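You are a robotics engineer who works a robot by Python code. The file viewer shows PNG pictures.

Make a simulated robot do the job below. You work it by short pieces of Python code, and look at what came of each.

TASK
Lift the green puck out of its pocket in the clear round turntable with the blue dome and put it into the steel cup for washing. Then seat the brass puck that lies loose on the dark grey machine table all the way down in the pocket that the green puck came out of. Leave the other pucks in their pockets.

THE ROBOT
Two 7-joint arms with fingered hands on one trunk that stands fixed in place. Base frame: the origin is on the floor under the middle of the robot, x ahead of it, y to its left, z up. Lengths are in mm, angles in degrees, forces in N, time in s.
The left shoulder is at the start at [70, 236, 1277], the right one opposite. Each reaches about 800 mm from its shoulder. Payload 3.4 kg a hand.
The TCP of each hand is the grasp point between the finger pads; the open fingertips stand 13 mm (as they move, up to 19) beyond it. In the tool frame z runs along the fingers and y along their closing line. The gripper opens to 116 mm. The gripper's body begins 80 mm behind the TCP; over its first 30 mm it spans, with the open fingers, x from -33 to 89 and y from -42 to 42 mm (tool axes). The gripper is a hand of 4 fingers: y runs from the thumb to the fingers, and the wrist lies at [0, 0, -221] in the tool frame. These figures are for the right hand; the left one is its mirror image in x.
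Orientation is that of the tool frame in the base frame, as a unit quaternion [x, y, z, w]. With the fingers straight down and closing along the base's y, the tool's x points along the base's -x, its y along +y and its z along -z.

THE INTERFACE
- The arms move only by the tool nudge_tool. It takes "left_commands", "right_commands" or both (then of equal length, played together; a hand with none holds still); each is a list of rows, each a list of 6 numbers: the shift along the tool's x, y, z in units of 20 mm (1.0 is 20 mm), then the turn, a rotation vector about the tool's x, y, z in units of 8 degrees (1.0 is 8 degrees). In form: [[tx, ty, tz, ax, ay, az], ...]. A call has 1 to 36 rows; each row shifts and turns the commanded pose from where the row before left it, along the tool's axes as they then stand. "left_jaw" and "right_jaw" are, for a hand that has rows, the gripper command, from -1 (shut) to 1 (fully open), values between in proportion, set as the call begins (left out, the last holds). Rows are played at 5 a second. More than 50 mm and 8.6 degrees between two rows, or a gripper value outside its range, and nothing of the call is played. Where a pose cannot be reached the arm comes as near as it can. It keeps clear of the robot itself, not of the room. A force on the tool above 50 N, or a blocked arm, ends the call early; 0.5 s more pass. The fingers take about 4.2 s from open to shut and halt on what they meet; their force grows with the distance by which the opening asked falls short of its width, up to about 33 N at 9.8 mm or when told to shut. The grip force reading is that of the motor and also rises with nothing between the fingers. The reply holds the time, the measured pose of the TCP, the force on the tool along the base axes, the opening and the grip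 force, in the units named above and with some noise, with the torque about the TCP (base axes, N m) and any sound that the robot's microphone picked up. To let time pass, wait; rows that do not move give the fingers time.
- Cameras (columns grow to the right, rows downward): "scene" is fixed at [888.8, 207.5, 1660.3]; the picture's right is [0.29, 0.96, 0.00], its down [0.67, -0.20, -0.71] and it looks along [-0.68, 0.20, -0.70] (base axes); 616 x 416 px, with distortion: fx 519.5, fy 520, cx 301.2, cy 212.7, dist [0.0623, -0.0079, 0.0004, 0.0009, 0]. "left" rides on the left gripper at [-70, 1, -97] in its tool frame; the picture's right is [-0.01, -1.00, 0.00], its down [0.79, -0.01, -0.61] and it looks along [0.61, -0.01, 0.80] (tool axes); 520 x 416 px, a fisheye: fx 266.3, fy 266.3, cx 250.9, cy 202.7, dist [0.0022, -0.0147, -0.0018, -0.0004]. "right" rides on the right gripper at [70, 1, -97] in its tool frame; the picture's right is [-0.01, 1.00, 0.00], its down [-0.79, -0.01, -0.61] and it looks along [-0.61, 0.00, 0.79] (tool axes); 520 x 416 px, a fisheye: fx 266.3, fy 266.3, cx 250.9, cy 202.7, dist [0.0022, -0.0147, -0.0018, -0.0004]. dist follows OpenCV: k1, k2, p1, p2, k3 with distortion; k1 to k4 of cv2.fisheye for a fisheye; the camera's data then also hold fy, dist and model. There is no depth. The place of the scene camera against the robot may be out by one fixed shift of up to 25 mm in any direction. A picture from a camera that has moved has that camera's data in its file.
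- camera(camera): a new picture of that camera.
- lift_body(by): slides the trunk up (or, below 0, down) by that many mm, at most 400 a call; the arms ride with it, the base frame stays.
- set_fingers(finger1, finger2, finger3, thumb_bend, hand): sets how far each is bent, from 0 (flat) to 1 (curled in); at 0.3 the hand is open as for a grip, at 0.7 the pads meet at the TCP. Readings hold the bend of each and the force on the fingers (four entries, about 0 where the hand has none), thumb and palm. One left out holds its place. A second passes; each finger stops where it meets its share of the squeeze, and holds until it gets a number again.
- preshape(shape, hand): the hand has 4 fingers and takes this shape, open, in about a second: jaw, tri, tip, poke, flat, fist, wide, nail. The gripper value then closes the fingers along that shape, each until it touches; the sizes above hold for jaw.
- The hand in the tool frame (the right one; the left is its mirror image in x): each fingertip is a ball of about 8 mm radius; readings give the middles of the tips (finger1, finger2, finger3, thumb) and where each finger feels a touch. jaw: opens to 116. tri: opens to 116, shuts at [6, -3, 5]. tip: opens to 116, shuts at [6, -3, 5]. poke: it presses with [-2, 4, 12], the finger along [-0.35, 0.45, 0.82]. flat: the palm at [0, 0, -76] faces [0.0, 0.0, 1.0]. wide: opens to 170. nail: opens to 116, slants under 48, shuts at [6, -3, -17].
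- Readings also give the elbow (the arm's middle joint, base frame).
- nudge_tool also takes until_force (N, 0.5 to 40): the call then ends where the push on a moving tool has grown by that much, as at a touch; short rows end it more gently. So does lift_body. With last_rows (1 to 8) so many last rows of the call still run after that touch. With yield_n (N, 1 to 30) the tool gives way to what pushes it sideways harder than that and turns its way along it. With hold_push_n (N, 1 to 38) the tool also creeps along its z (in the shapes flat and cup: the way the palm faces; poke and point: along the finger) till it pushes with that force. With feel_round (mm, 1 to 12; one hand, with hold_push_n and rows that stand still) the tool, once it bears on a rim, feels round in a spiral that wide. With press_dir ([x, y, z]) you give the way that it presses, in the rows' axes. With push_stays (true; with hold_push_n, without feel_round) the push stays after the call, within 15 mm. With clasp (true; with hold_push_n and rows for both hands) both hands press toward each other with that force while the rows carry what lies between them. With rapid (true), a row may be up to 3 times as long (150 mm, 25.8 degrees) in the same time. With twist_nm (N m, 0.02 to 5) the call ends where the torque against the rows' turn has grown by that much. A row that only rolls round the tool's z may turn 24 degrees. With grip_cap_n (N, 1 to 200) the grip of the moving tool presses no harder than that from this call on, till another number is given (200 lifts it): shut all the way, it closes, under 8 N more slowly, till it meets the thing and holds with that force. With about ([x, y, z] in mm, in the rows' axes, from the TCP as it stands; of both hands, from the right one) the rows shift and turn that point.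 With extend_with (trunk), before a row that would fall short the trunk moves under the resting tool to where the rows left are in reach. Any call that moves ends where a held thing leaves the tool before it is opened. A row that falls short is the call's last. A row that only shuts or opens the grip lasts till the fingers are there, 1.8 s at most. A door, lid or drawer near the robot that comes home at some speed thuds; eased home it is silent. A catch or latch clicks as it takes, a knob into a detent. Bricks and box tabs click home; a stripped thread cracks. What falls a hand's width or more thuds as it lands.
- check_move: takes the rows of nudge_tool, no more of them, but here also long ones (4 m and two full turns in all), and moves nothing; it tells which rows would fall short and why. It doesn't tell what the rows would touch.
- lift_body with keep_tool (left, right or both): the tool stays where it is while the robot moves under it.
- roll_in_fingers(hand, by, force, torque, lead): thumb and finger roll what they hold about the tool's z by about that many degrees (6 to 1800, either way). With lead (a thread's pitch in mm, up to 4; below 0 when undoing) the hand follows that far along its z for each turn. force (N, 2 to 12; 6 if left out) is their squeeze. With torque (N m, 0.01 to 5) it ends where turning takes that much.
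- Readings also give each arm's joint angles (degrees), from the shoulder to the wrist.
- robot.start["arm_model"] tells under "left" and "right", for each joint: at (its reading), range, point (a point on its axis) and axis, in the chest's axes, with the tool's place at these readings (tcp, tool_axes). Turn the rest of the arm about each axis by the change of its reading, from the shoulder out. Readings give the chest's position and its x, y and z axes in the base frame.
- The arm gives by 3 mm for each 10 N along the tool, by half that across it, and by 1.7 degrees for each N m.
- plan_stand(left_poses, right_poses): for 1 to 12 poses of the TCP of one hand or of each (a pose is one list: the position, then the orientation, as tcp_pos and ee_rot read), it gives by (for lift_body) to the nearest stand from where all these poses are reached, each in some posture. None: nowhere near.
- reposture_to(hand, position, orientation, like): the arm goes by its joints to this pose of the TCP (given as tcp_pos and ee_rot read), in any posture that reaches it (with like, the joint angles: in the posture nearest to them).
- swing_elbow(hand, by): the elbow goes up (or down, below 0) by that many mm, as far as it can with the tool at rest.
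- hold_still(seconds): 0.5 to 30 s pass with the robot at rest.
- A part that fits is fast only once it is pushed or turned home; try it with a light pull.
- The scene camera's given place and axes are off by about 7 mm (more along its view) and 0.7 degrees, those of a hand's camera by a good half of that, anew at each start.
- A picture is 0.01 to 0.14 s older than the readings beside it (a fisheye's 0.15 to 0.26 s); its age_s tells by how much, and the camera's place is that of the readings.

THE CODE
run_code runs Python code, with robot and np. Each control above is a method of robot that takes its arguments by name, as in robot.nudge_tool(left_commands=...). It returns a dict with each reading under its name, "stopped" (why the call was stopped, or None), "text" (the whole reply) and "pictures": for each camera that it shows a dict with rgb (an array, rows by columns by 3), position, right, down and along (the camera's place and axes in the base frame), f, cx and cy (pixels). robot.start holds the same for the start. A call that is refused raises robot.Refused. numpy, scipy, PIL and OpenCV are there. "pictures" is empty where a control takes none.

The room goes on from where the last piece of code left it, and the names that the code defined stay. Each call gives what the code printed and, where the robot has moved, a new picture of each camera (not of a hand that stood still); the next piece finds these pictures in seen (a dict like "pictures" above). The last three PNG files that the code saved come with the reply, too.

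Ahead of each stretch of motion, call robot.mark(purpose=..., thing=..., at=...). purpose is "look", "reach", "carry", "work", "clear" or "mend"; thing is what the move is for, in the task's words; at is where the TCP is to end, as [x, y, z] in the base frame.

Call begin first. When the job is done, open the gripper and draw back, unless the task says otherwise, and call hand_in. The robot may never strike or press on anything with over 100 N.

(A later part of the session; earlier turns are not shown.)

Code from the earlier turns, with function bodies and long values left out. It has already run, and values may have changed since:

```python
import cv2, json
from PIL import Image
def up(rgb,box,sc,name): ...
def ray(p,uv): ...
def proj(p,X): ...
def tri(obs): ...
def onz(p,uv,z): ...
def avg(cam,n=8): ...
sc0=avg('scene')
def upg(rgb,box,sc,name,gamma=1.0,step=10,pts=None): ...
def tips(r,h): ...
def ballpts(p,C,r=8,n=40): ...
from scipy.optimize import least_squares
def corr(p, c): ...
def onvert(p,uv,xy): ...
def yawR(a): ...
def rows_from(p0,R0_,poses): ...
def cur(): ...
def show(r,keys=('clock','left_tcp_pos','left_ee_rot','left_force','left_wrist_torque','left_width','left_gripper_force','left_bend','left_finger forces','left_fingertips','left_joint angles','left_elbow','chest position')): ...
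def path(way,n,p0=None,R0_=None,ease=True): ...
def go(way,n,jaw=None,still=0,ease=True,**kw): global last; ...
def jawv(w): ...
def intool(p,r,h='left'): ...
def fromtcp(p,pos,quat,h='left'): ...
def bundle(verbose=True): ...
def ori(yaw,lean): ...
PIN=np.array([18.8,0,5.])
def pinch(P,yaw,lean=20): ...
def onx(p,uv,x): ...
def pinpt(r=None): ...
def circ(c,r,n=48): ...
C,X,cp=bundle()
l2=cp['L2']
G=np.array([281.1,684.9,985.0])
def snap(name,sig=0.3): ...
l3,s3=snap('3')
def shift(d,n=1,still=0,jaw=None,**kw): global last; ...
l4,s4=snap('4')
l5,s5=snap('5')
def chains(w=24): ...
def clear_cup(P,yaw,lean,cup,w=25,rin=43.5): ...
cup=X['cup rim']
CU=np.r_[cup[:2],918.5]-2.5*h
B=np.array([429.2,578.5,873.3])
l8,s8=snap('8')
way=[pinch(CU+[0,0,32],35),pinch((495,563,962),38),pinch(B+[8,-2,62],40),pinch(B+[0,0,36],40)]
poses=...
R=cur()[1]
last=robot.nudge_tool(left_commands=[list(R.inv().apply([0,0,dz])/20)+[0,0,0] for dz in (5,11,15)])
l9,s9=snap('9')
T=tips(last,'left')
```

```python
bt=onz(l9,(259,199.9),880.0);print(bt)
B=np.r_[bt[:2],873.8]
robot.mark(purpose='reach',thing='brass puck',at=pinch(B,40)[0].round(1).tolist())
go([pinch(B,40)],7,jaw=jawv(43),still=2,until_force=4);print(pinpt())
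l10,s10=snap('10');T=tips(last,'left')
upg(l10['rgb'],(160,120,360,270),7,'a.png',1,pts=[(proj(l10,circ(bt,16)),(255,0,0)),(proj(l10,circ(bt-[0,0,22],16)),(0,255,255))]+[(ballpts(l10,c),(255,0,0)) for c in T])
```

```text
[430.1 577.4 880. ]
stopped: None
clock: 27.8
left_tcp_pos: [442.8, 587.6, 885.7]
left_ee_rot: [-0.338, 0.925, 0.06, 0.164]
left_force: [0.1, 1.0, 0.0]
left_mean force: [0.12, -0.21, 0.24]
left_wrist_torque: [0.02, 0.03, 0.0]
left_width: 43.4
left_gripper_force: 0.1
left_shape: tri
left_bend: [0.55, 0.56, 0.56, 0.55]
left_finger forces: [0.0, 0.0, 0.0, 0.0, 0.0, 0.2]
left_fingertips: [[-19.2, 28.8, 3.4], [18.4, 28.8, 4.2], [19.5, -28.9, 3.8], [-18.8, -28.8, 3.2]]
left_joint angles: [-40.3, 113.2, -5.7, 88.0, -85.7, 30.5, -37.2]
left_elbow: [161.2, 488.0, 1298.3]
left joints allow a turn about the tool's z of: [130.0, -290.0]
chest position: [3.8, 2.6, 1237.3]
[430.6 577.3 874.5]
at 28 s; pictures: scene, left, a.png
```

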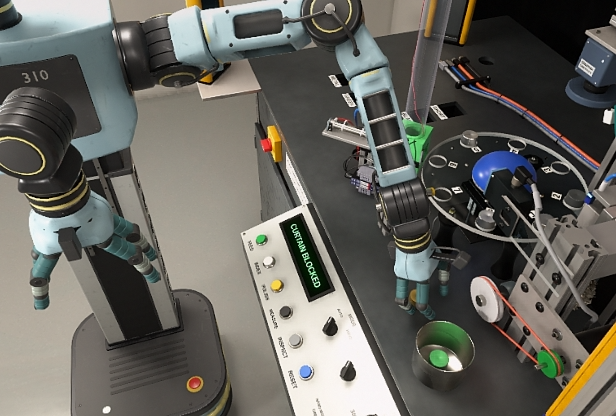

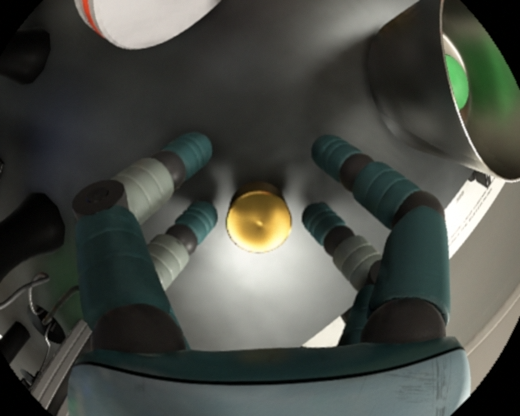

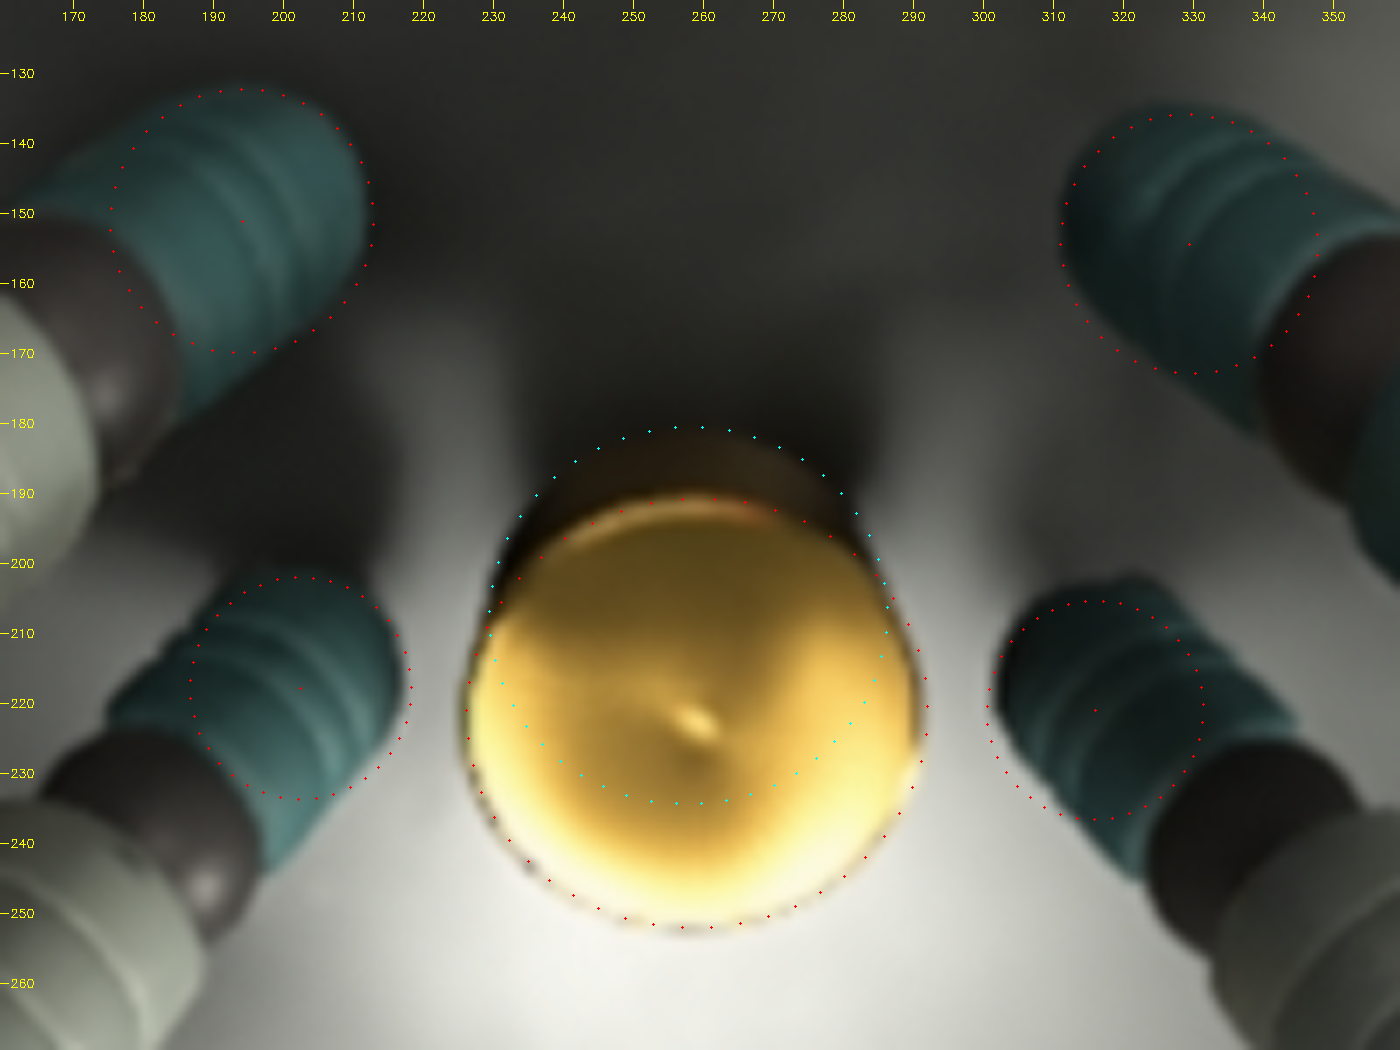

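```python
shift([0.35,0.8,-0.7],1,still=5,jaw=jawv(20),grip_cap_n=15)
l11,s11=snap('11');T=tips(last,'left')
upg(l11['rgb'],(160,120,360,270),7,'a.png',0.8,pts=[(proj(l11,circ(bt,16)),(255,0,0)),(proj(l11,circ(bt-[0,0,22],16)),(0,255,255))])
way=[pinch(B+[0,0,45],40),pinch((412,577,990),48),pinch((365,590,1042),64),pinch((302,632,1053),85),pinch(G+[1,-6,55],90),pinch(G+[0,0,22],90)]
pp=path(way,22)
print(robot.check_move(left_commands=rows_from(*cur(),pp+[pinch(G,90)]))['text'])
print(np.array([q+R.apply(PIN) for q,R in pp]).round(0))
```

```text
stopped: None
clock: 29.6
left_tcp_pos: [442.9, 588.4, 885.1]
left_ee_rot: [-0.338, 0.925, 0.06, 0.164]
left_force: [0.3, 0.6, 2.0]
left_mean force: [-0.17, -0.07, 0.17]
left_wrist_torque: [-0.04, -0.01, -0.02]
left_width: 20.3
left_gripper_force: 0.1
left_shape: tri
left_bend: [0.64, 0.6, 0.6, 0.63]
left_finger forces: [0.0, 3.0, 3.1, 0.0, 0.1, 0.0]
left_fingertips: [[-19.1, 17.0, 4.1], [19.2, 22.9, 5.9], [18.2, -22.1, 5.1], [-18.7, -18.1, 3.3]]
left_touch: [-, [19.1, 16.1, 5.1], [18.9, -15.7, 6.2], -]
left_joint angles: [-40.8, 113.1, -5.1, 87.5, -85.4, 30.5, -37.7]
left_elbow: [162.0, 488.1, 1296.4]
left joints allow a turn about the tool's z of: [130.0, -290.0]
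chest position: [3.5, 2.2, 1237.3]
pinch [430.7 578.1 873.9] tips [[415.9, 595.6, 873.0], [445.4, 561.6, 874.1]]
every row is in reach
left fingertips at the last pose, as now bent (base frame): [[264.0, 721.0, 998.0], [259.0, 686.0, 983.0], [303.0, 686.0, 983.0], [299.0, 721.0, 998.0]]
[[ 431.  578.  882.]
 [ 431.  578.  892.]
 [ 430.  577.  904.]
 [ 430.  577.  918.]
 [ 429.  577.  935.]
 [ 425.  577.  953.]
 [ 419.  577.  972.]
 [ 412.  577.  990.]
 [ 402.  578. 1008.]
 [ 388.  582. 1025.]
 [ 372.  587. 1038.]
 [ 357.  593. 1044.]
 [ 339.  602. 1048.]
 [ 322.  613. 1051.]
 [ 308.  625. 1053.]
 [ 298.  639. 1053.]
 [ 289.  658. 1049.]
 [ 284.  673. 1044.]
 [ 282.  680. 1038.]
 [ 281.  683. 1028.]
 [ 281.  685. 1016.]
 [ 281.  685. 1007.]]
at 30 s; pictures: scene, left, a.png
```

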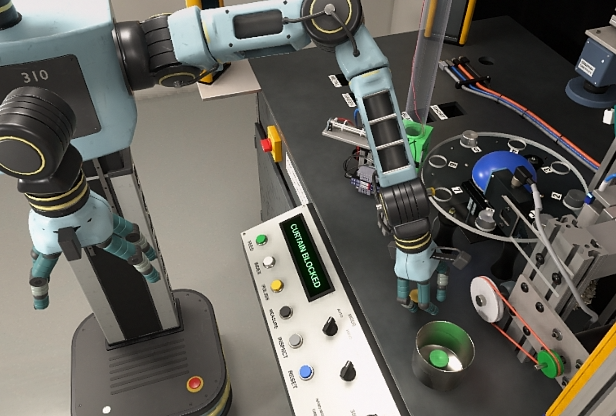

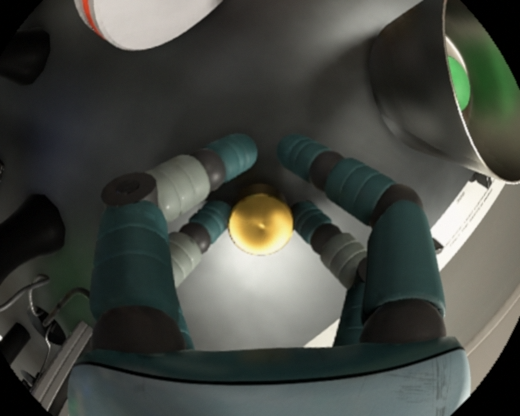

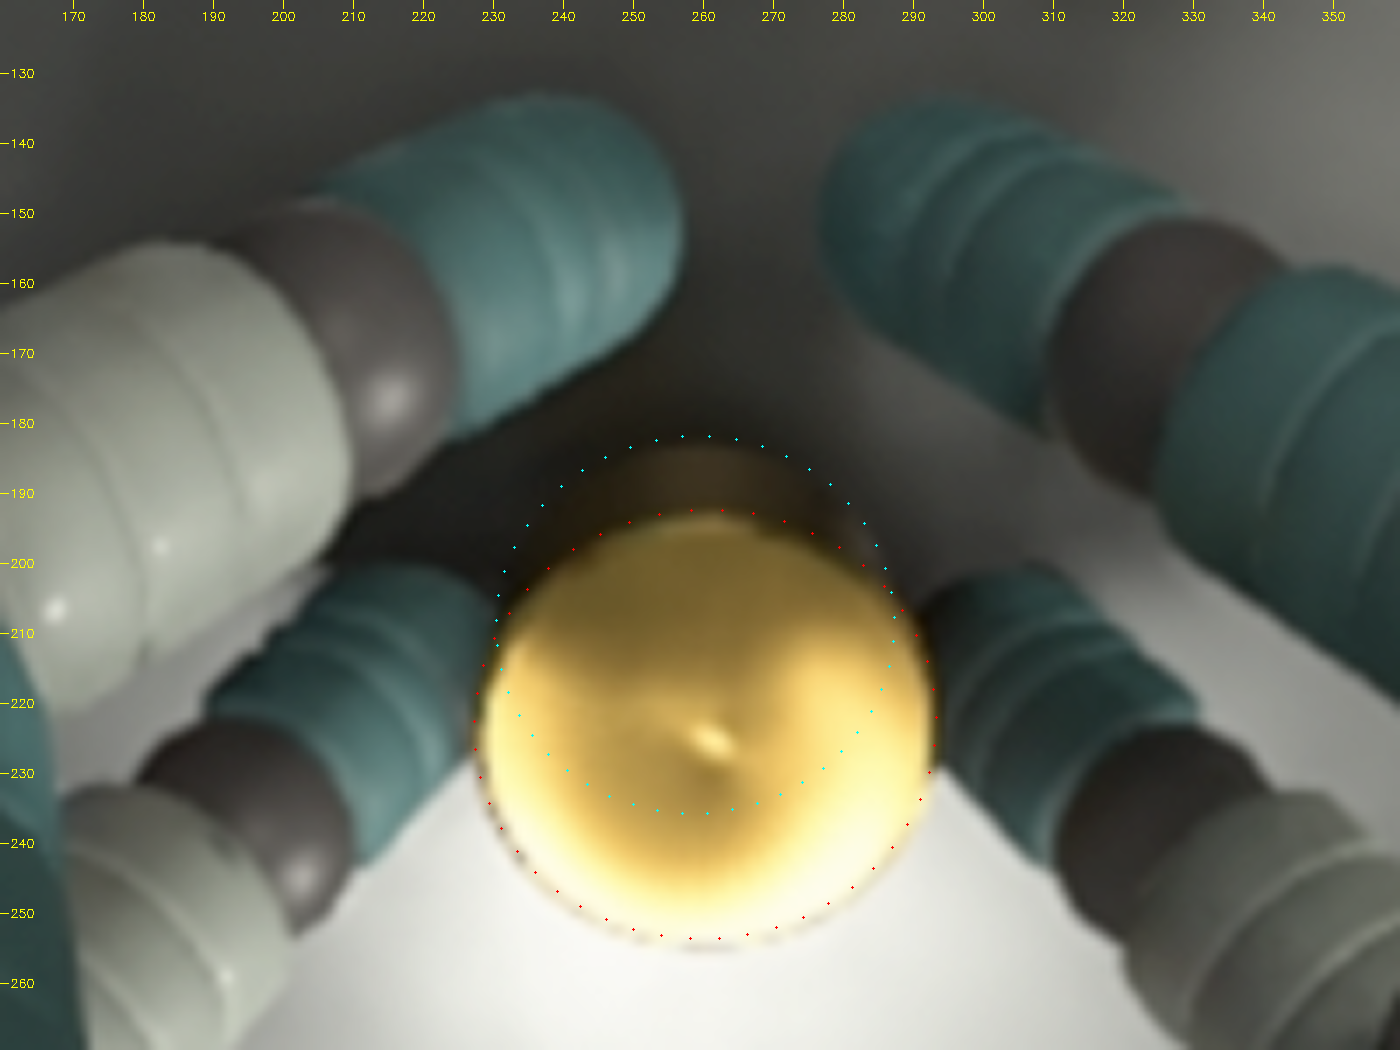

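```python
last=robot.nudge_tool(left_commands=[[0]*6]*3,left_jaw=-1,grip_cap_n=15);show(last);print(pinpt())
l11,s11=snap('11b');T=tips(last,'left')
upg(l11['rgb'],(160,120,360,270),7,'a.png',0.8,pts=[(proj(l11,circ(bt,16)),(255,0,0)),(proj(l11,circ(bt-[0,0,22],16)),(0,255,255))])
```

```text
stopped: None
clock: 35.2
left_tcp_pos: [442.3, 590.6, 884.4]
left_ee_rot: [-0.338, 0.925, 0.06, 0.164]
left_force: [-0.2, -0.9, -0.6]
left_mean force: [0.23, 0.03, 0.0]
left_wrist_torque: [-0.01, -0.03, 0.01]
left_width: 10.3
left_gripper_force: 3.5
left_shape: tri
left_bend: [0.71, 0.6, 0.61, 0.72]
left_finger forces: [0.0, 3.6, 3.5, 0.0, 0.1, 0.0]
left_fingertips: [[-18.9, 7.4, 3.8], [19.0, 22.6, 4.9], [19.1, -21.8, 3.6], [-18.8, -7.3, 3.9]]
left_touch: [-, [18.9, 16.3, 4.0], [19.3, -14.1, 4.0], -]
left_joint angles: [-40.9, 113.1, -5.1, 87.5, -85.5, 30.4, -37.5]
left_elbow: [162.0, 488.1, 1296.4]
left joints allow a turn about the tool's z of: [130.0, -290.0]
chest position: [3.8, 2.7, 1237.3]
[430.1 580.3 873.2]
at 36 s; pictures: scene, left, a.png
```

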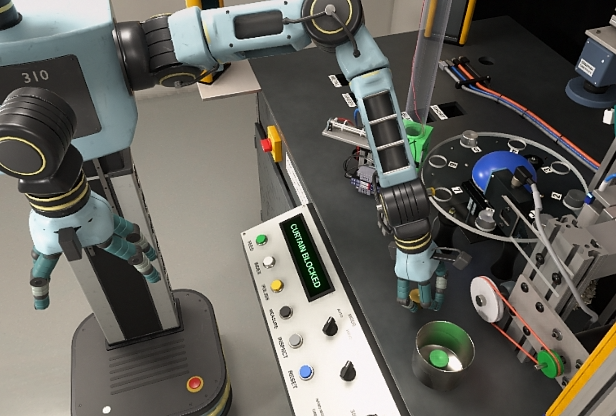

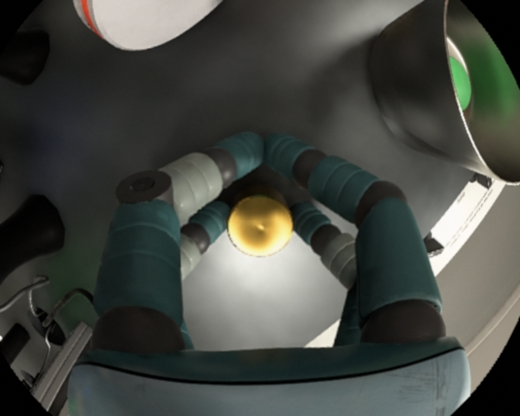

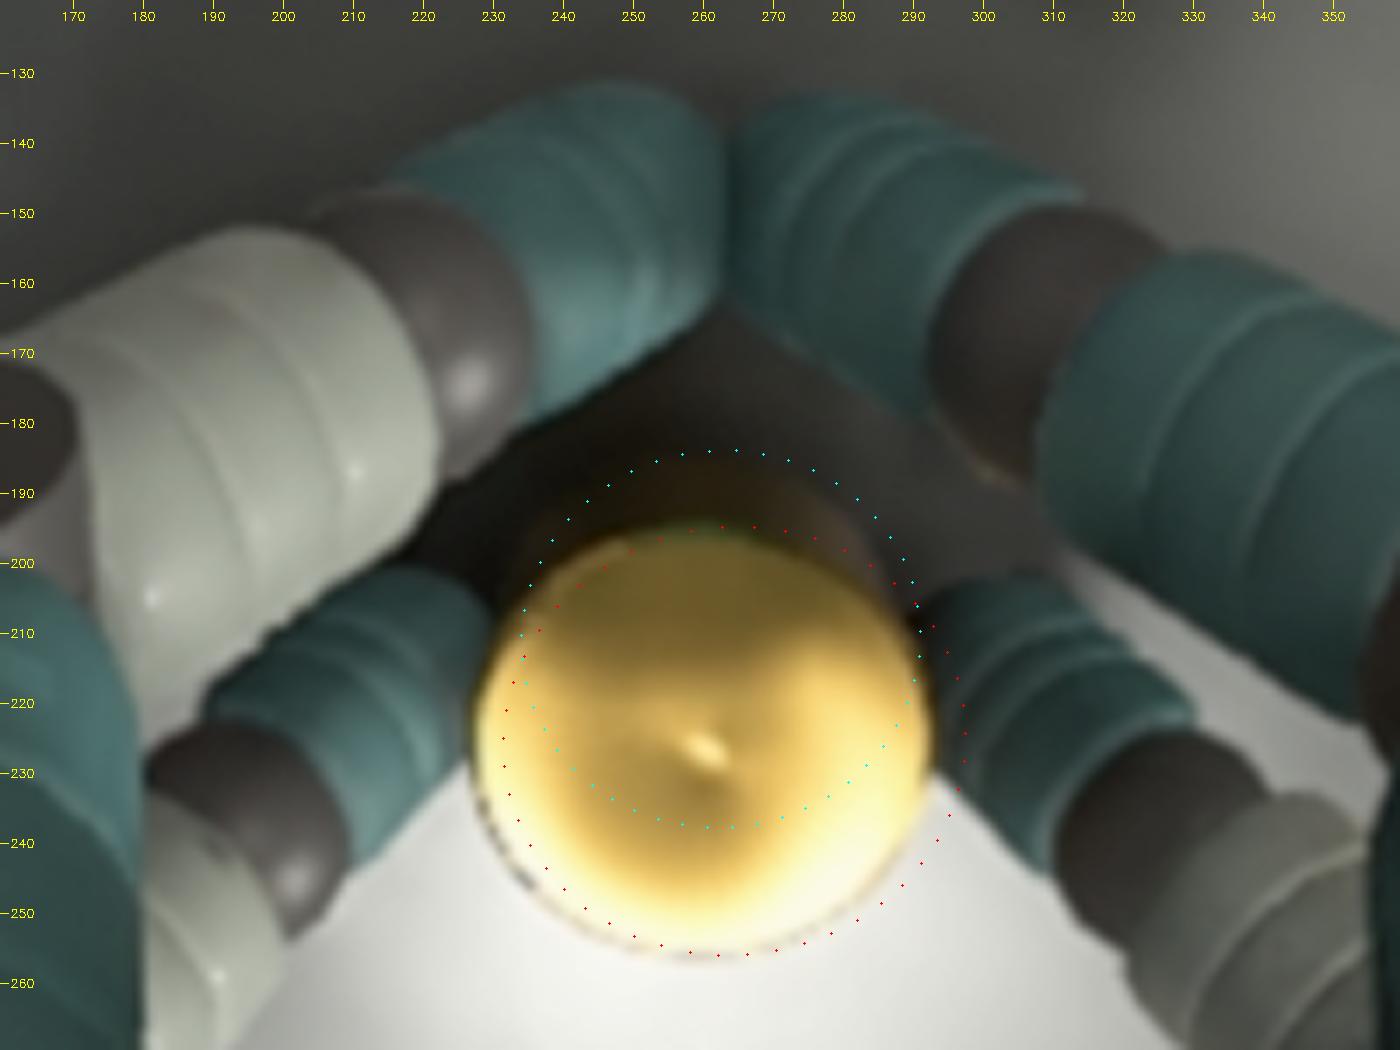

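```python
robot.mark(purpose='carry',thing='brass puck',at=pinch(G,90)[0].round(1).tolist())
R=cur()[1]
last=robot.nudge_tool(left_commands=[list(R.inv().apply([0,0,dz])/20)+[0,0,0] for dz in (3,6,8,8,0,0,0)]);show(last);print(pinpt())
l12,s12=snap('12');T=tips(last,'left')
upg(l12['rgb'],(160,120,360,270),7,'a.png',0.8)
upg(s12['rgb'],(380,250,470,330),12,'c.png',0.7)
```

```text
stopped: None
clock: 37.7
left_tcp_pos: [444.2, 590.2, 909.6]
left_ee_rot: [-0.338, 0.925, 0.06, 0.164]
left_force: [-0.7, -0.7, -1.2]
left_mean force: [-0.06, 0.49, -1.13]
left_wrist_torque: [0.02, -0.04, 0.0]
left_width: 10.3
left_gripper_force: 2.5
left_shape: tri
left_bend: [0.71, 0.6, 0.61, 0.72]
left_finger forces: [0.0, 3.4, 3.4, 0.0, 0.0, 0.0]
left_fingertips: [[-18.9, 7.4, 3.8], [19.0, 22.6, 4.9], [19.1, -21.8, 3.6], [-18.8, -7.3, 3.9]]
left_touch: [-, [20.2, 16.1, 5.0], [18.9, -15.4, 3.9], -]
left_joint angles: [-32.3, 113.4, -10.1, 89.8, -84.4, 33.4, -39.2]
left_elbow: [150.8, 490.3, 1311.5]
left joints allow a turn about the tool's z of: [130.0, -280.0]
chest position: [3.9, 2.9, 1237.3]
[432.  579.9 898.4]
at 38 s; pictures: scene, left, a.png, c.png
```

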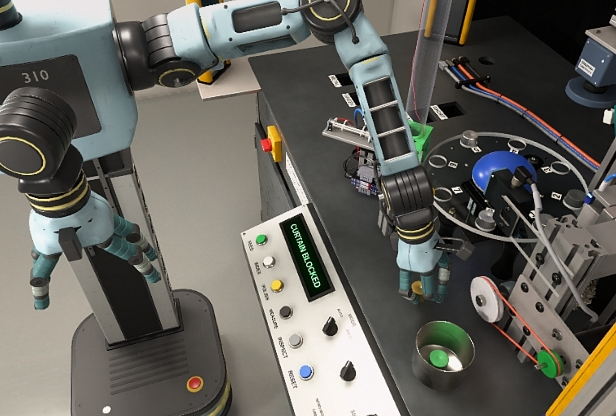

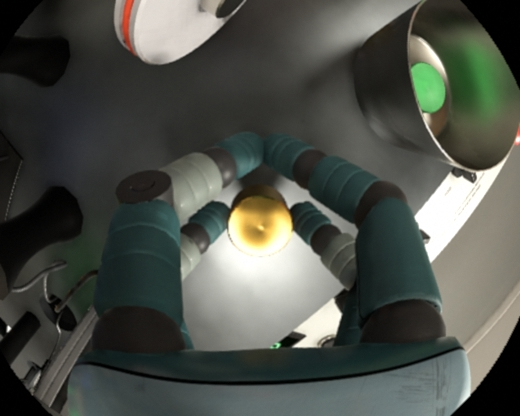

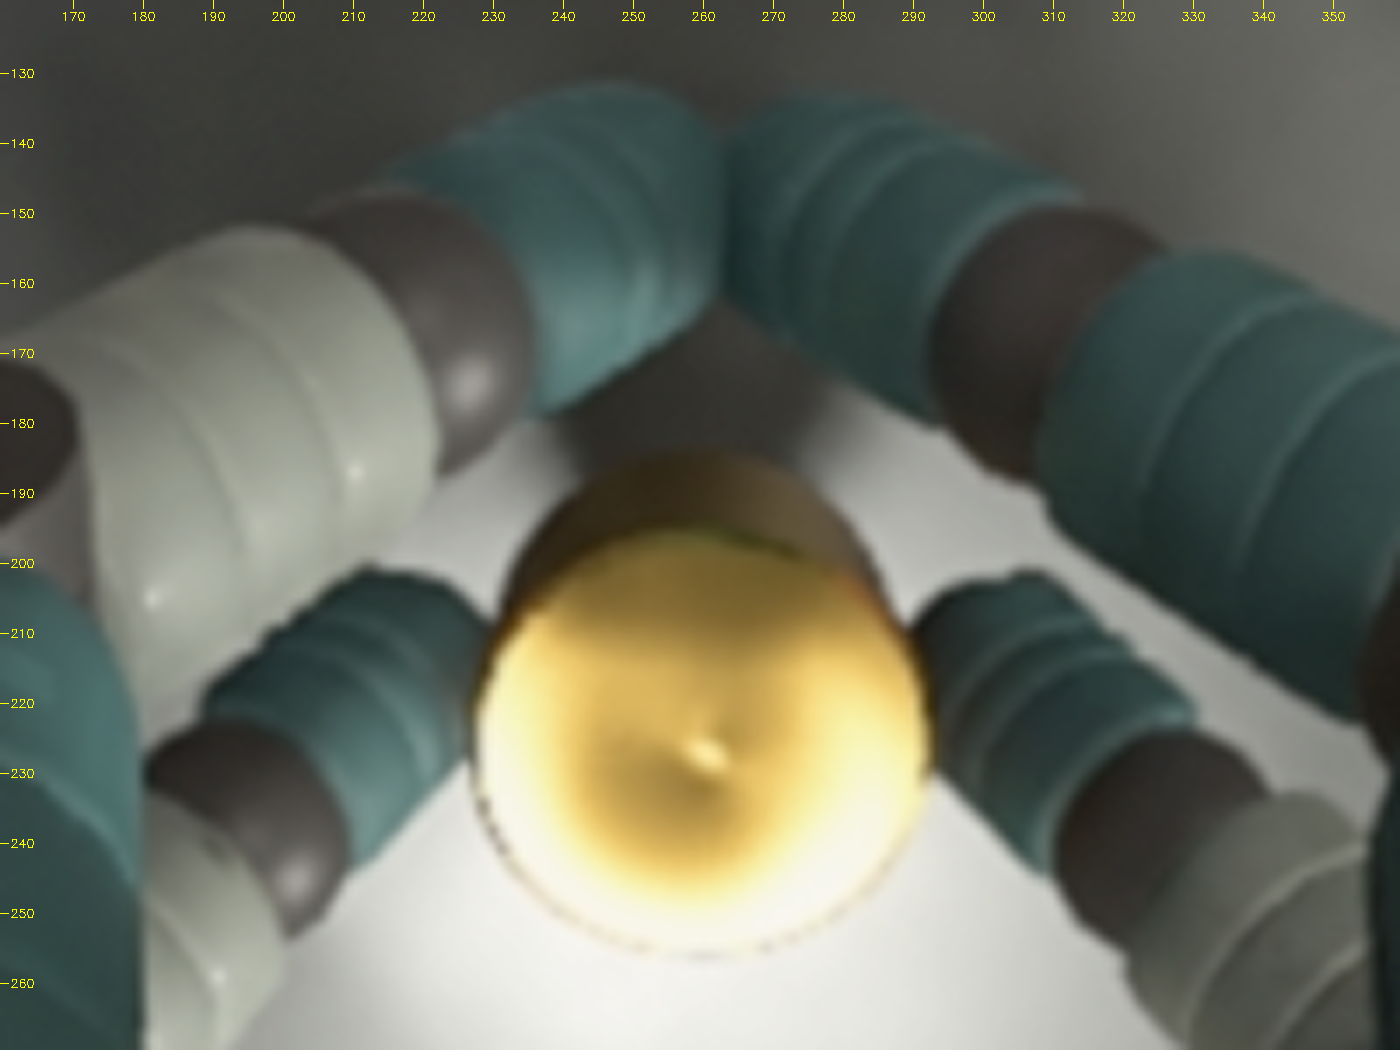

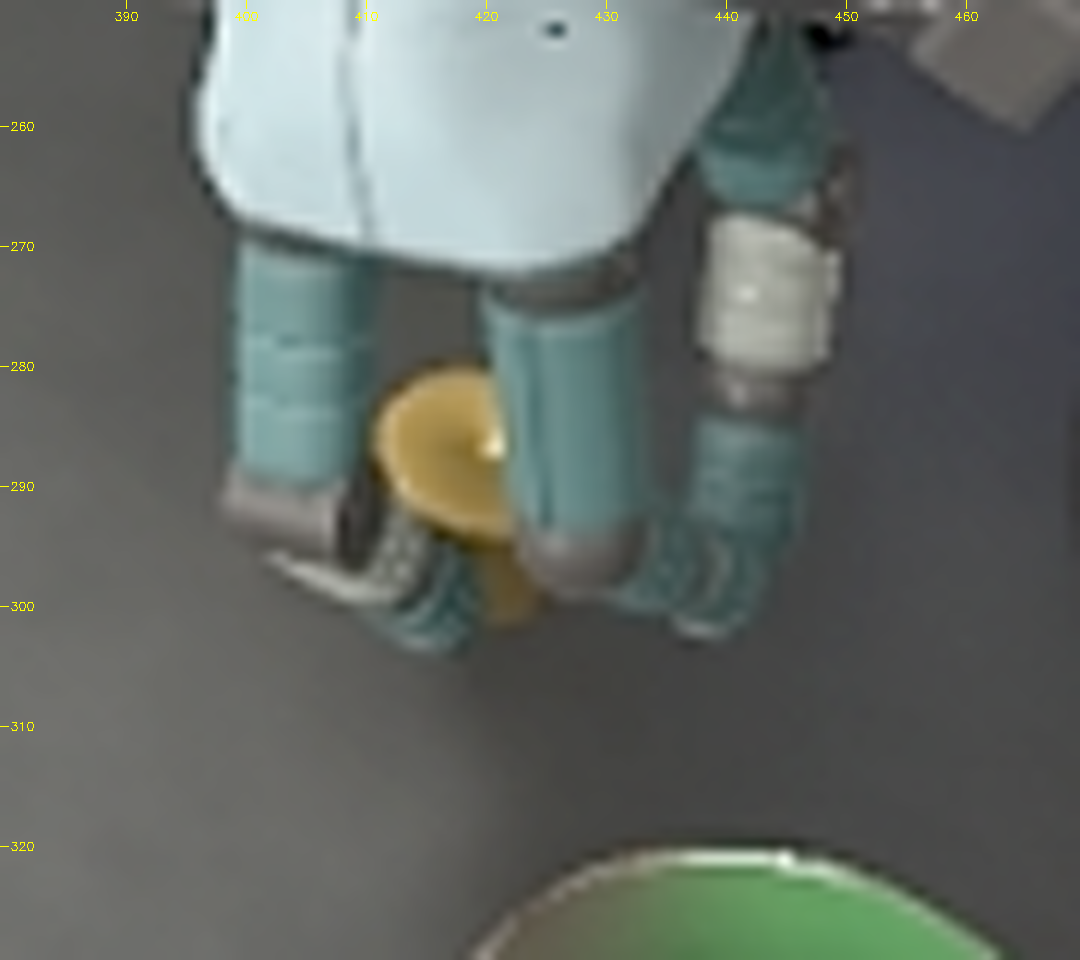

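```python
G=np.array([281.4,686.0,984.3])
robot.mark(purpose='carry',thing='brass puck',at=pinch(G,90)[0].round(1).tolist())
way=[pinch((412,577,990),48),pinch((365,590,1042),64),pinch((302,634,1053),85),pinch(G+[1,-5,55],90),pinch(G+[0,0,27],90)]
go(way,23,still=3);print(pinpt())
l13,s13=snap('13');T=tips(last,'left')
upg(l13['rgb'],(160,120,360,270),7,'a.png',0.7,pts=[(proj(l13,circ((281.5,685.2,975),17.3)),(255,0,0))])
upg(s13['rgb'],(405,130,505,220),10,'c.png',0.8,pts=[(proj(s13,circ((281.1,684.9,975),17)),(255,0,0))])
```

```text
stopped: None
clock: 43.6
left_tcp_pos: [279.0, 702.1, 1022.0]
left_ee_rot: [-0.695, 0.698, 0.124, 0.123]
left_force: [1.4, -0.7, -1.4]
left_mean force: [0.02, 0.09, -1.94]
left_wrist_torque: [0.05, -0.01, 0.0]
left_width: 10.3
left_gripper_force: 2.9
left_shape: tri
left_bend: [0.71, 0.6, 0.61, 0.72]
left_finger forces: [0.0, 3.5, 3.3, 0.0, 0.1, 0.1]
left_fingertips: [[-18.9, 7.4, 3.8], [19.0, 22.6, 4.9], [19.1, -21.8, 3.6], [-18.8, -7.3, 3.9]]
left_touch: [-, [19.8, 16.3, 3.8], [18.7, -15.0, 4.1], -]
left_joint angles: [7.9, 127.8, -52.1, 93.2, -69.2, 46.8, -17.5]
left_elbow: [68.4, 463.1, 1387.5]
left joints allow a turn about the tool's z of: [150.0, -220.0]
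chest position: [2.3, 1.9, 1237.4]
[ 278.9  686.2 1010.8]
at 44 s; pictures: scene, left, a.png, c.png
```

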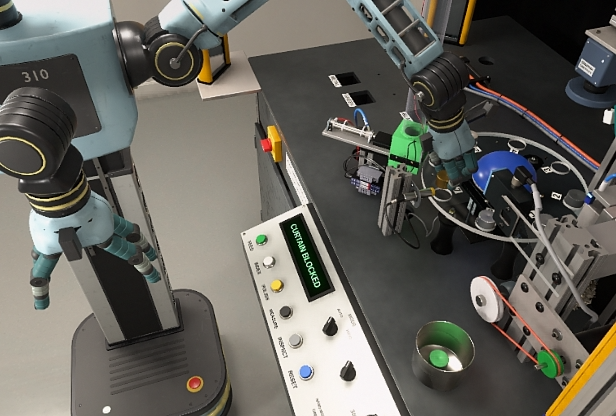

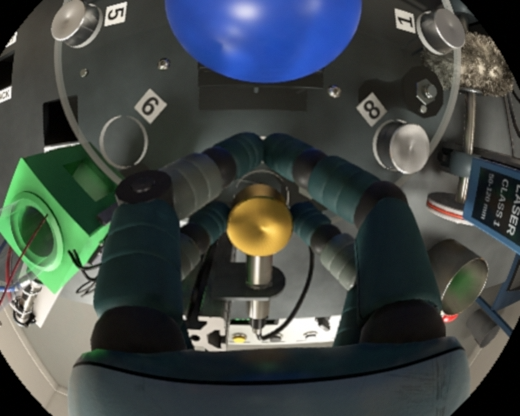

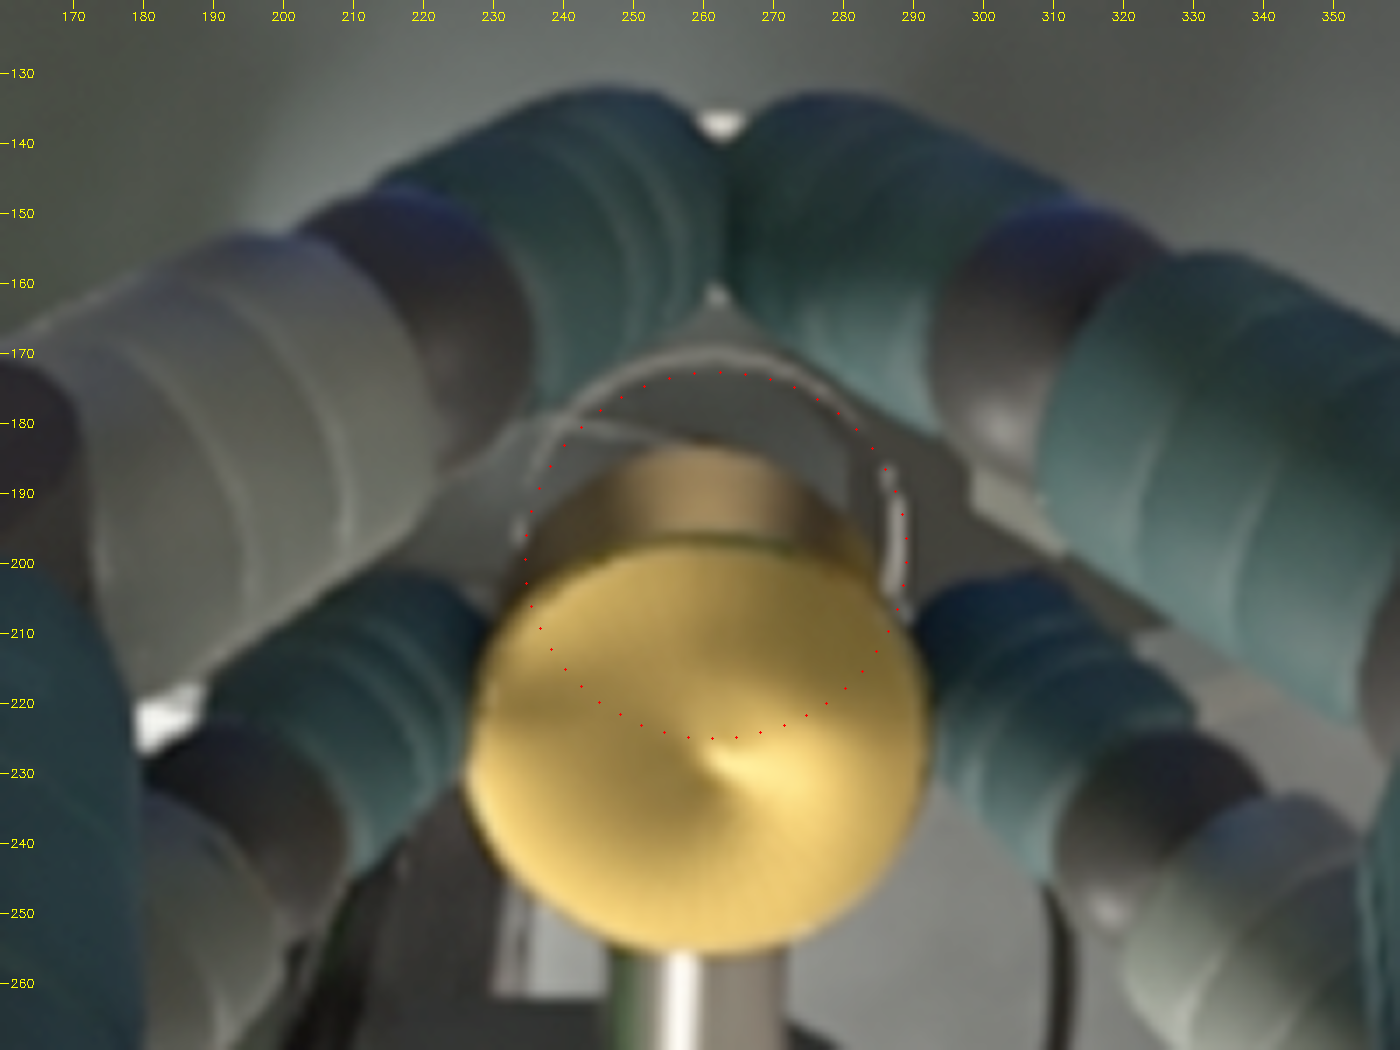

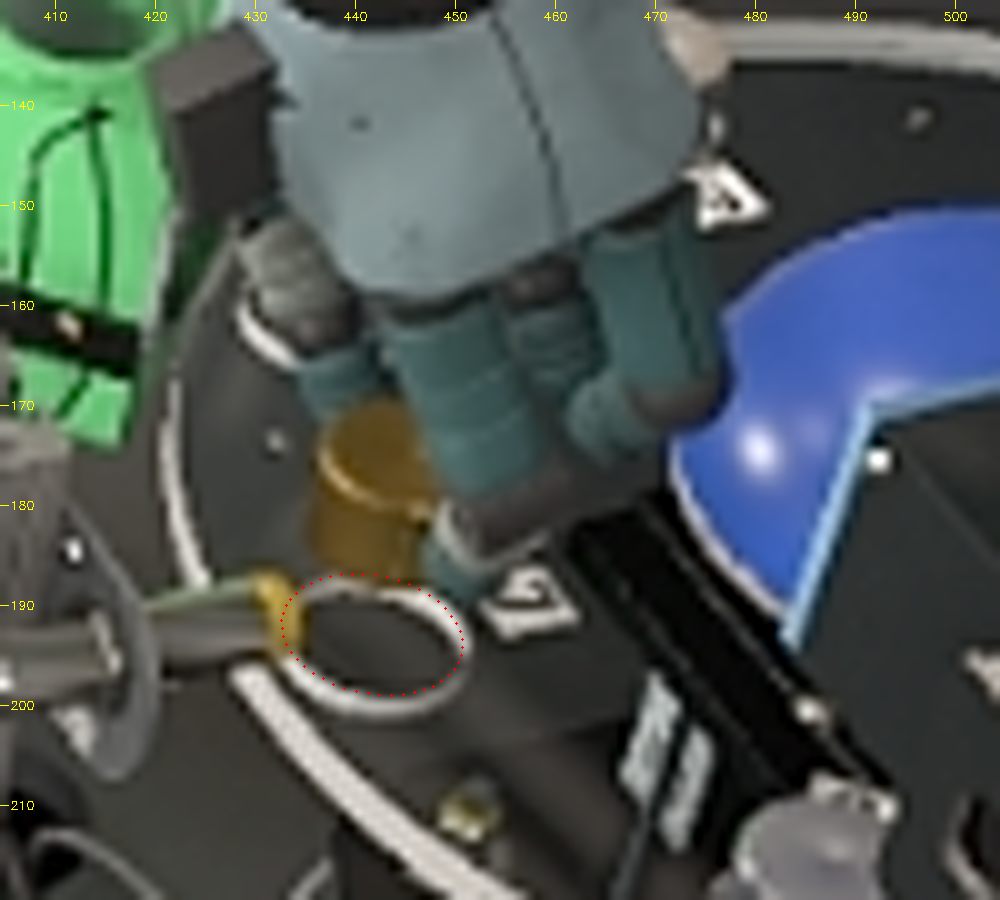

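```python
def rect(p,c,half=14,res=0.2,z=975):
    g=np.arange(-half,half+1e-6,res);xx,yy=np.meshgrid(c[0]+g,c[1]-g)
    uv=proj(p,np.c_[xx.ravel(),yy.ravel(),np.full(xx.size,z)]).astype(np.float32)
    return cv2.remap(p['rgb'],uv[:,0].reshape(xx.shape),uv[:,1].reshape(xx.shape),cv2.INTER_CUBIC)
LM=[X['label6'],onz(l2,(366.3,110.5),975),X['dot3'],onz(l2,(330.5,93),975)]
def locate(p,ref=None,verbose=True):
    ref=ref or l2
    uvs=[]
    for c in LM:
        a=cv2.cvtColor(rect(ref,c,13 if len(uvs)<2 else 7,0.1),cv2.COLOR_RGB2GRAY);b=cv2.cvtColor(rect(p,c,19 if len(uvs)<2 else 13,0.1),cv2.COLOR_RGB2GRAY)
        m=cv2.matchTemplate(b,a,cv2.TM_CCOEFF_NORMED);_,mx,_,loc=cv2.minMaxLoc(m)
        d=(np.array(loc)-60)*0.1*[1,-1]
        uvs.append(proj(p,[c[0]+d[0],c[1]+d[1],975]))
    W=np.array([[c[0],c[1],975] for c in LM]);w=np.array([1,1,.4,.4])[:,None]
    def f(t):
        q=dict(p);q['position']=p['position']+t;return ((proj(q,W)-uvs)*w).ravel()
    r=least_squares(f,np.zeros(3));q=dict(p);q['position']=p['position']+r.x
    if verbose: print('corr',r.x.round(2),'cam',q['position'].round(2),'res',r.fun.round(2))
    return q
q3,q4,q5,q13=[locate(p) for p in (l3,l4,l5,l13)]
print('to green grasp pose',(q4['position']-q13['position']).round(2))
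ims=[]
for q in (l2,q3,q4,q5,q13):
    im=(255*(rect(q,(281.3,685.3),24,0.08)/255.)**0.7).astype(np.uint8)
    for rr,col in ((16,(0,255,255)),(17.5,(255,0,0))): cv2.circle(im,(300,300),int(rr/0.08),col,1)
    ims.append(im)
im=(255*(rect(l2,(*X['pocket6'][:2],),24,0.08)/255.)**0.7).astype(np.uint8)
for rr,col in ((16,(0,255,255)),(17.5,(255,0,0))): cv2.circle(im,(300,300),int(rr/0.08),col,1)
ims.append(im)
Image.fromarray(np.vstack([np.hstack(ims[:3]),np.hstack(ims[3:])])).save('a.png')
zb=q13['position'][2]-q4['position'][2]+969
ims=[]
for z in (zb,zb+22):
    im=(255*(rect(q13,(281.3,685.3),24,0.08,z)/255.)**0.7).astype(np.uint8)
    for rr,col in ((16,(0,255,255)),(17.5,(255,0,0))): cv2.circle(im,(300,300),int(rr/0.08),col,1)
    ims.append(im)
Image.fromarray(np.hstack(ims)).save('b.png')
```

```text
corr [-1.1  -0.31  2.13] cam [ 275.36  731.72 1111.13] res [-0.    0.18  0.02 -0.19  0.05  0.    0.01  0.03]
corr [-0.14 -1.3   0.39] cam [ 275.32  732.83 1109.89] res [ 0.03  0.06  0.03 -0.11 -0.08  0.09 -0.01  0.04]
corr [-0.92  0.31 -2.28] cam [ 275.49  733.35 1159.73] res [ 0.04 -0.19 -0.06  0.22 -0.14 -0.13  0.07  0.04]
corr [ 0.37 -1.03  0.96] cam [ 274.35  732.25 1137.07] res [ 0.01  0.07 -0.02 -0.08 -0.02 -0.05  0.08  0.07]
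to green grasp pose [  0.97   0.58 -27.17]
at 44 s; pictures: a.png, b.png
```

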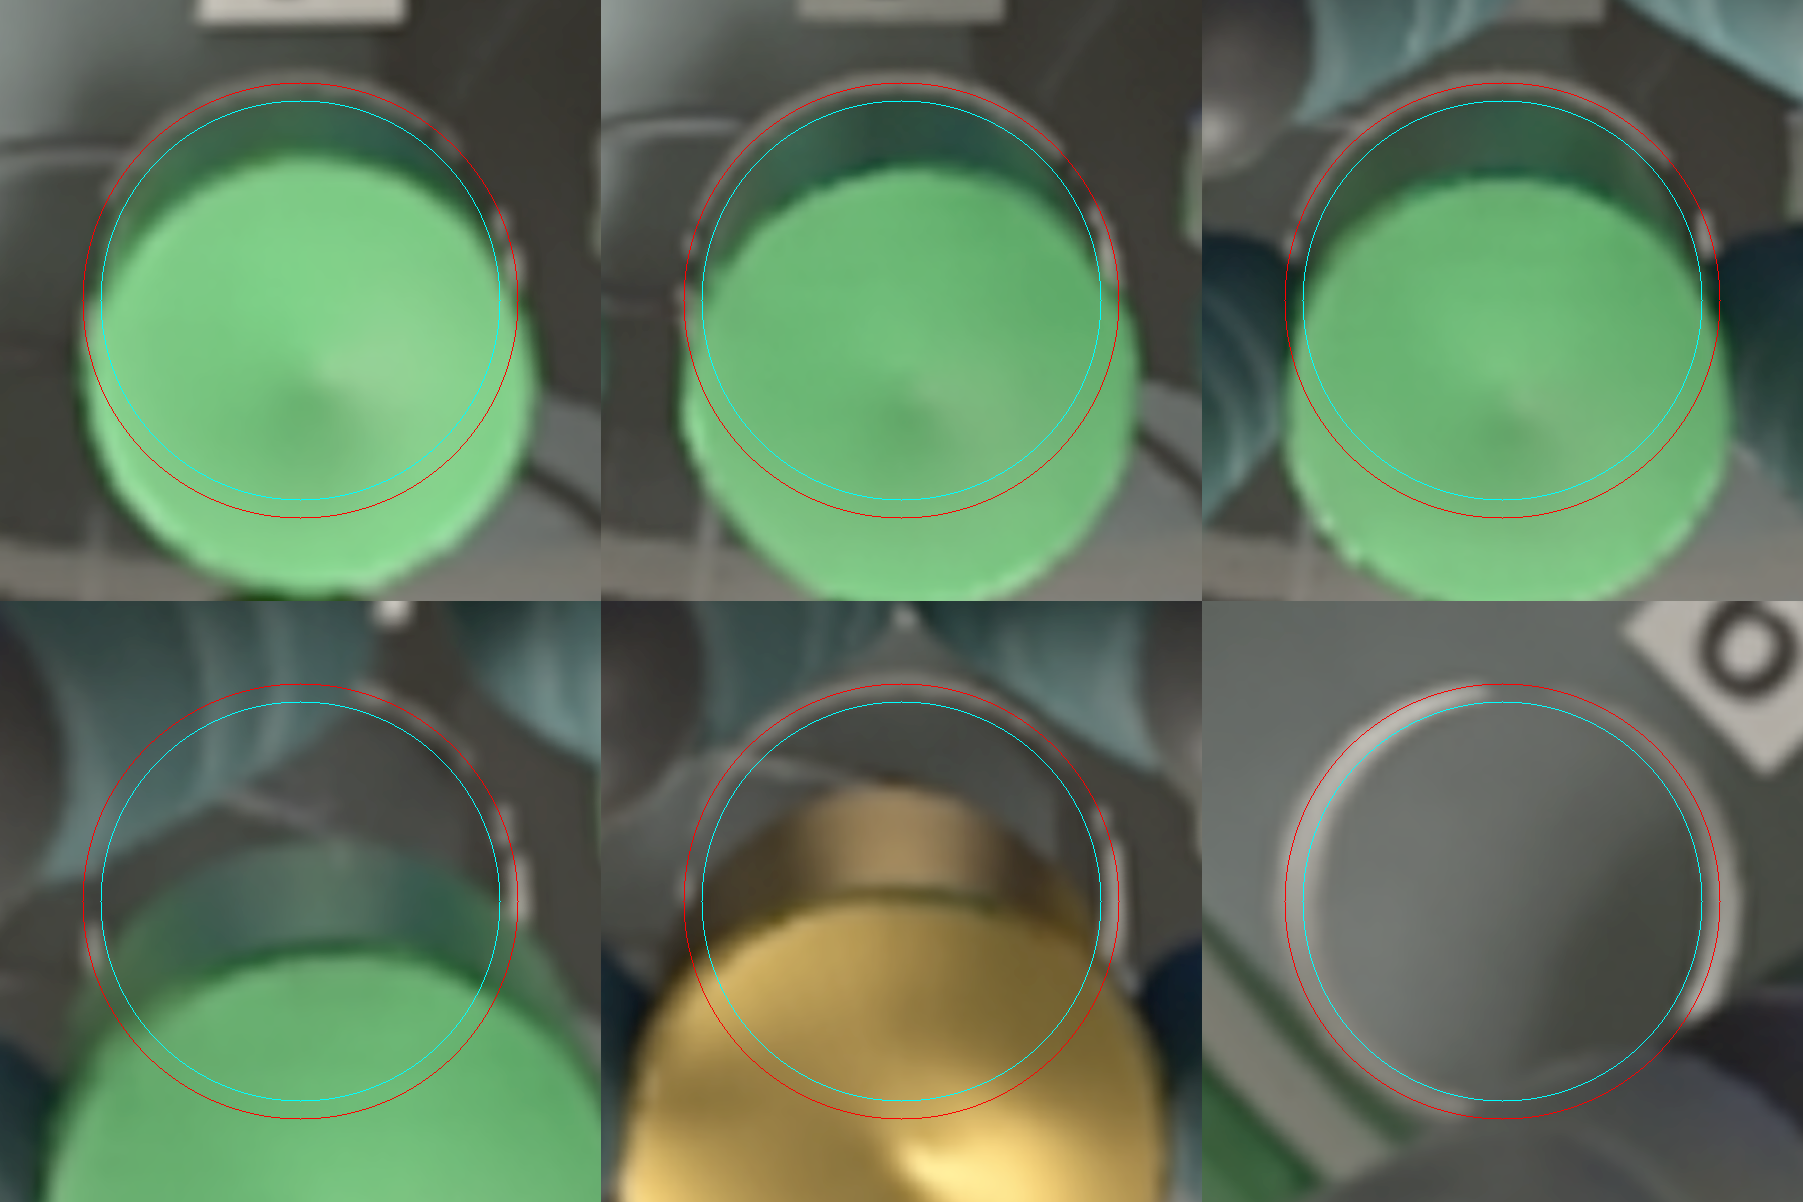

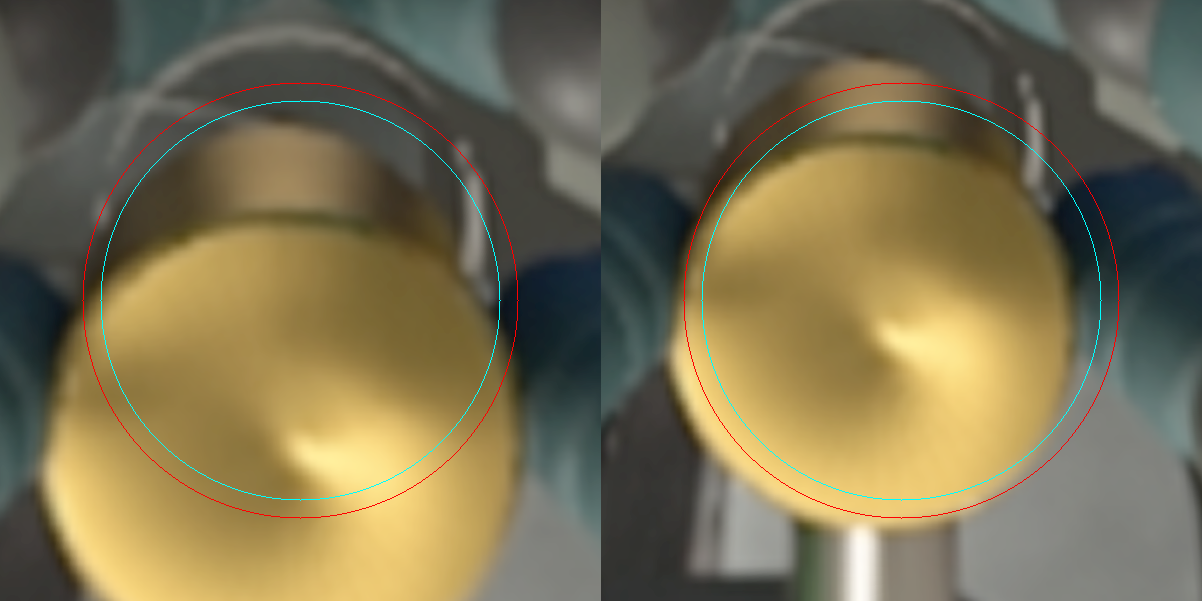

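```python
robot.mark(purpose='carry',thing='brass puck',at=pinch(G,90)[0].round(1).tolist())
R=cur()[1]
steps=[(0.9,0.7,-4),(0.7,0.6,-6),(0.2,0.1,-5.5),(0,0,-3),(0,0,0),(0,0,0)]
last=robot.nudge_tool(left_commands=[list(R.inv().apply(d)/20)+[0,0,0] for d in steps],until_force=3);show(last);print(pinpt())
def inspect(name):
    l_,s_=snap(name);q=locate(l_)
    zb=q['position'][2]-q4['position'][2]+969;print('puck bottom',zb)
    ims=[]
    for z in (975,zb,zb+22):
        im=(255*(rect(q,(281.3,685.3),24,0.08,z)/255.)**0.6).astype(np.uint8)
        for rr,col in ((16,(0,255,255)),(17.5,(255,0,0))):
            for a in range(0,360,10): cv2.circle(im,(int(300+rr/0.08*np.cos(np.radians(a))),int(300+rr/0.08*np.sin(np.radians(a)))),1,col,-1)
        ims.append(im)
    Image.fromarray(np.hstack(ims)).save('b.png')
    upg(s_['rgb'],(405,150,505,240),10,'c.png',0.8,pts=[(proj(s_,circ((281.1,684.9,975),17)),(255,0,0))])
    return q,s_
q14,s14=inspect('14')
```

```text
stopped: None
clock: 45.6
left_tcp_pos: [282.0, 702.0, 1004.5]
left_ee_rot: [-0.695, 0.697, 0.124, 0.123]
left_force: [0.9, -0.7, -1.1]
left_mean force: [0.02, 0.11, -1.23]
left_wrist_torque: [0.04, 0.0, -0.04]
left_width: 10.3
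left_gripper_force: 3.0
left_shape: tri
left_bend: [0.71, 0.6, 0.61, 0.72]
left_finger forces: [0.0, 3.3, 3.3, 0.0, 0.0, 0.0]
left_fingertips: [[-18.9, 7.4, 3.8], [19.0, 22.6, 4.9], [19.1, -21.8, 3.6], [-18.8, -7.3, 3.9]]
left_touch: [-, [20.2, 16.8, 4.0], [19.2, -15.7, 4.0], -]
left_joint angles: [5.9, 125.6, -51.8, 92.5, -70.8, 45.0, -15.8]
left_elbow: [74.4, 473.0, 1380.4]
left joints allow a turn about the tool's z of: [150.0, -230.0]
chest position: [2.4, 2.0, 1237.4]
[281.9 686.1 993.3]
corr [-0.24 -0.22  0.11] cam [ 276.68  732.93 1118.72] res [-0.02 -0.18 -0.03  0.15 -0.01 -0.06  0.    0.14]
puck bottom 977.8329519125591
at 46 s; pictures: scene, left, b.png, c.png
```

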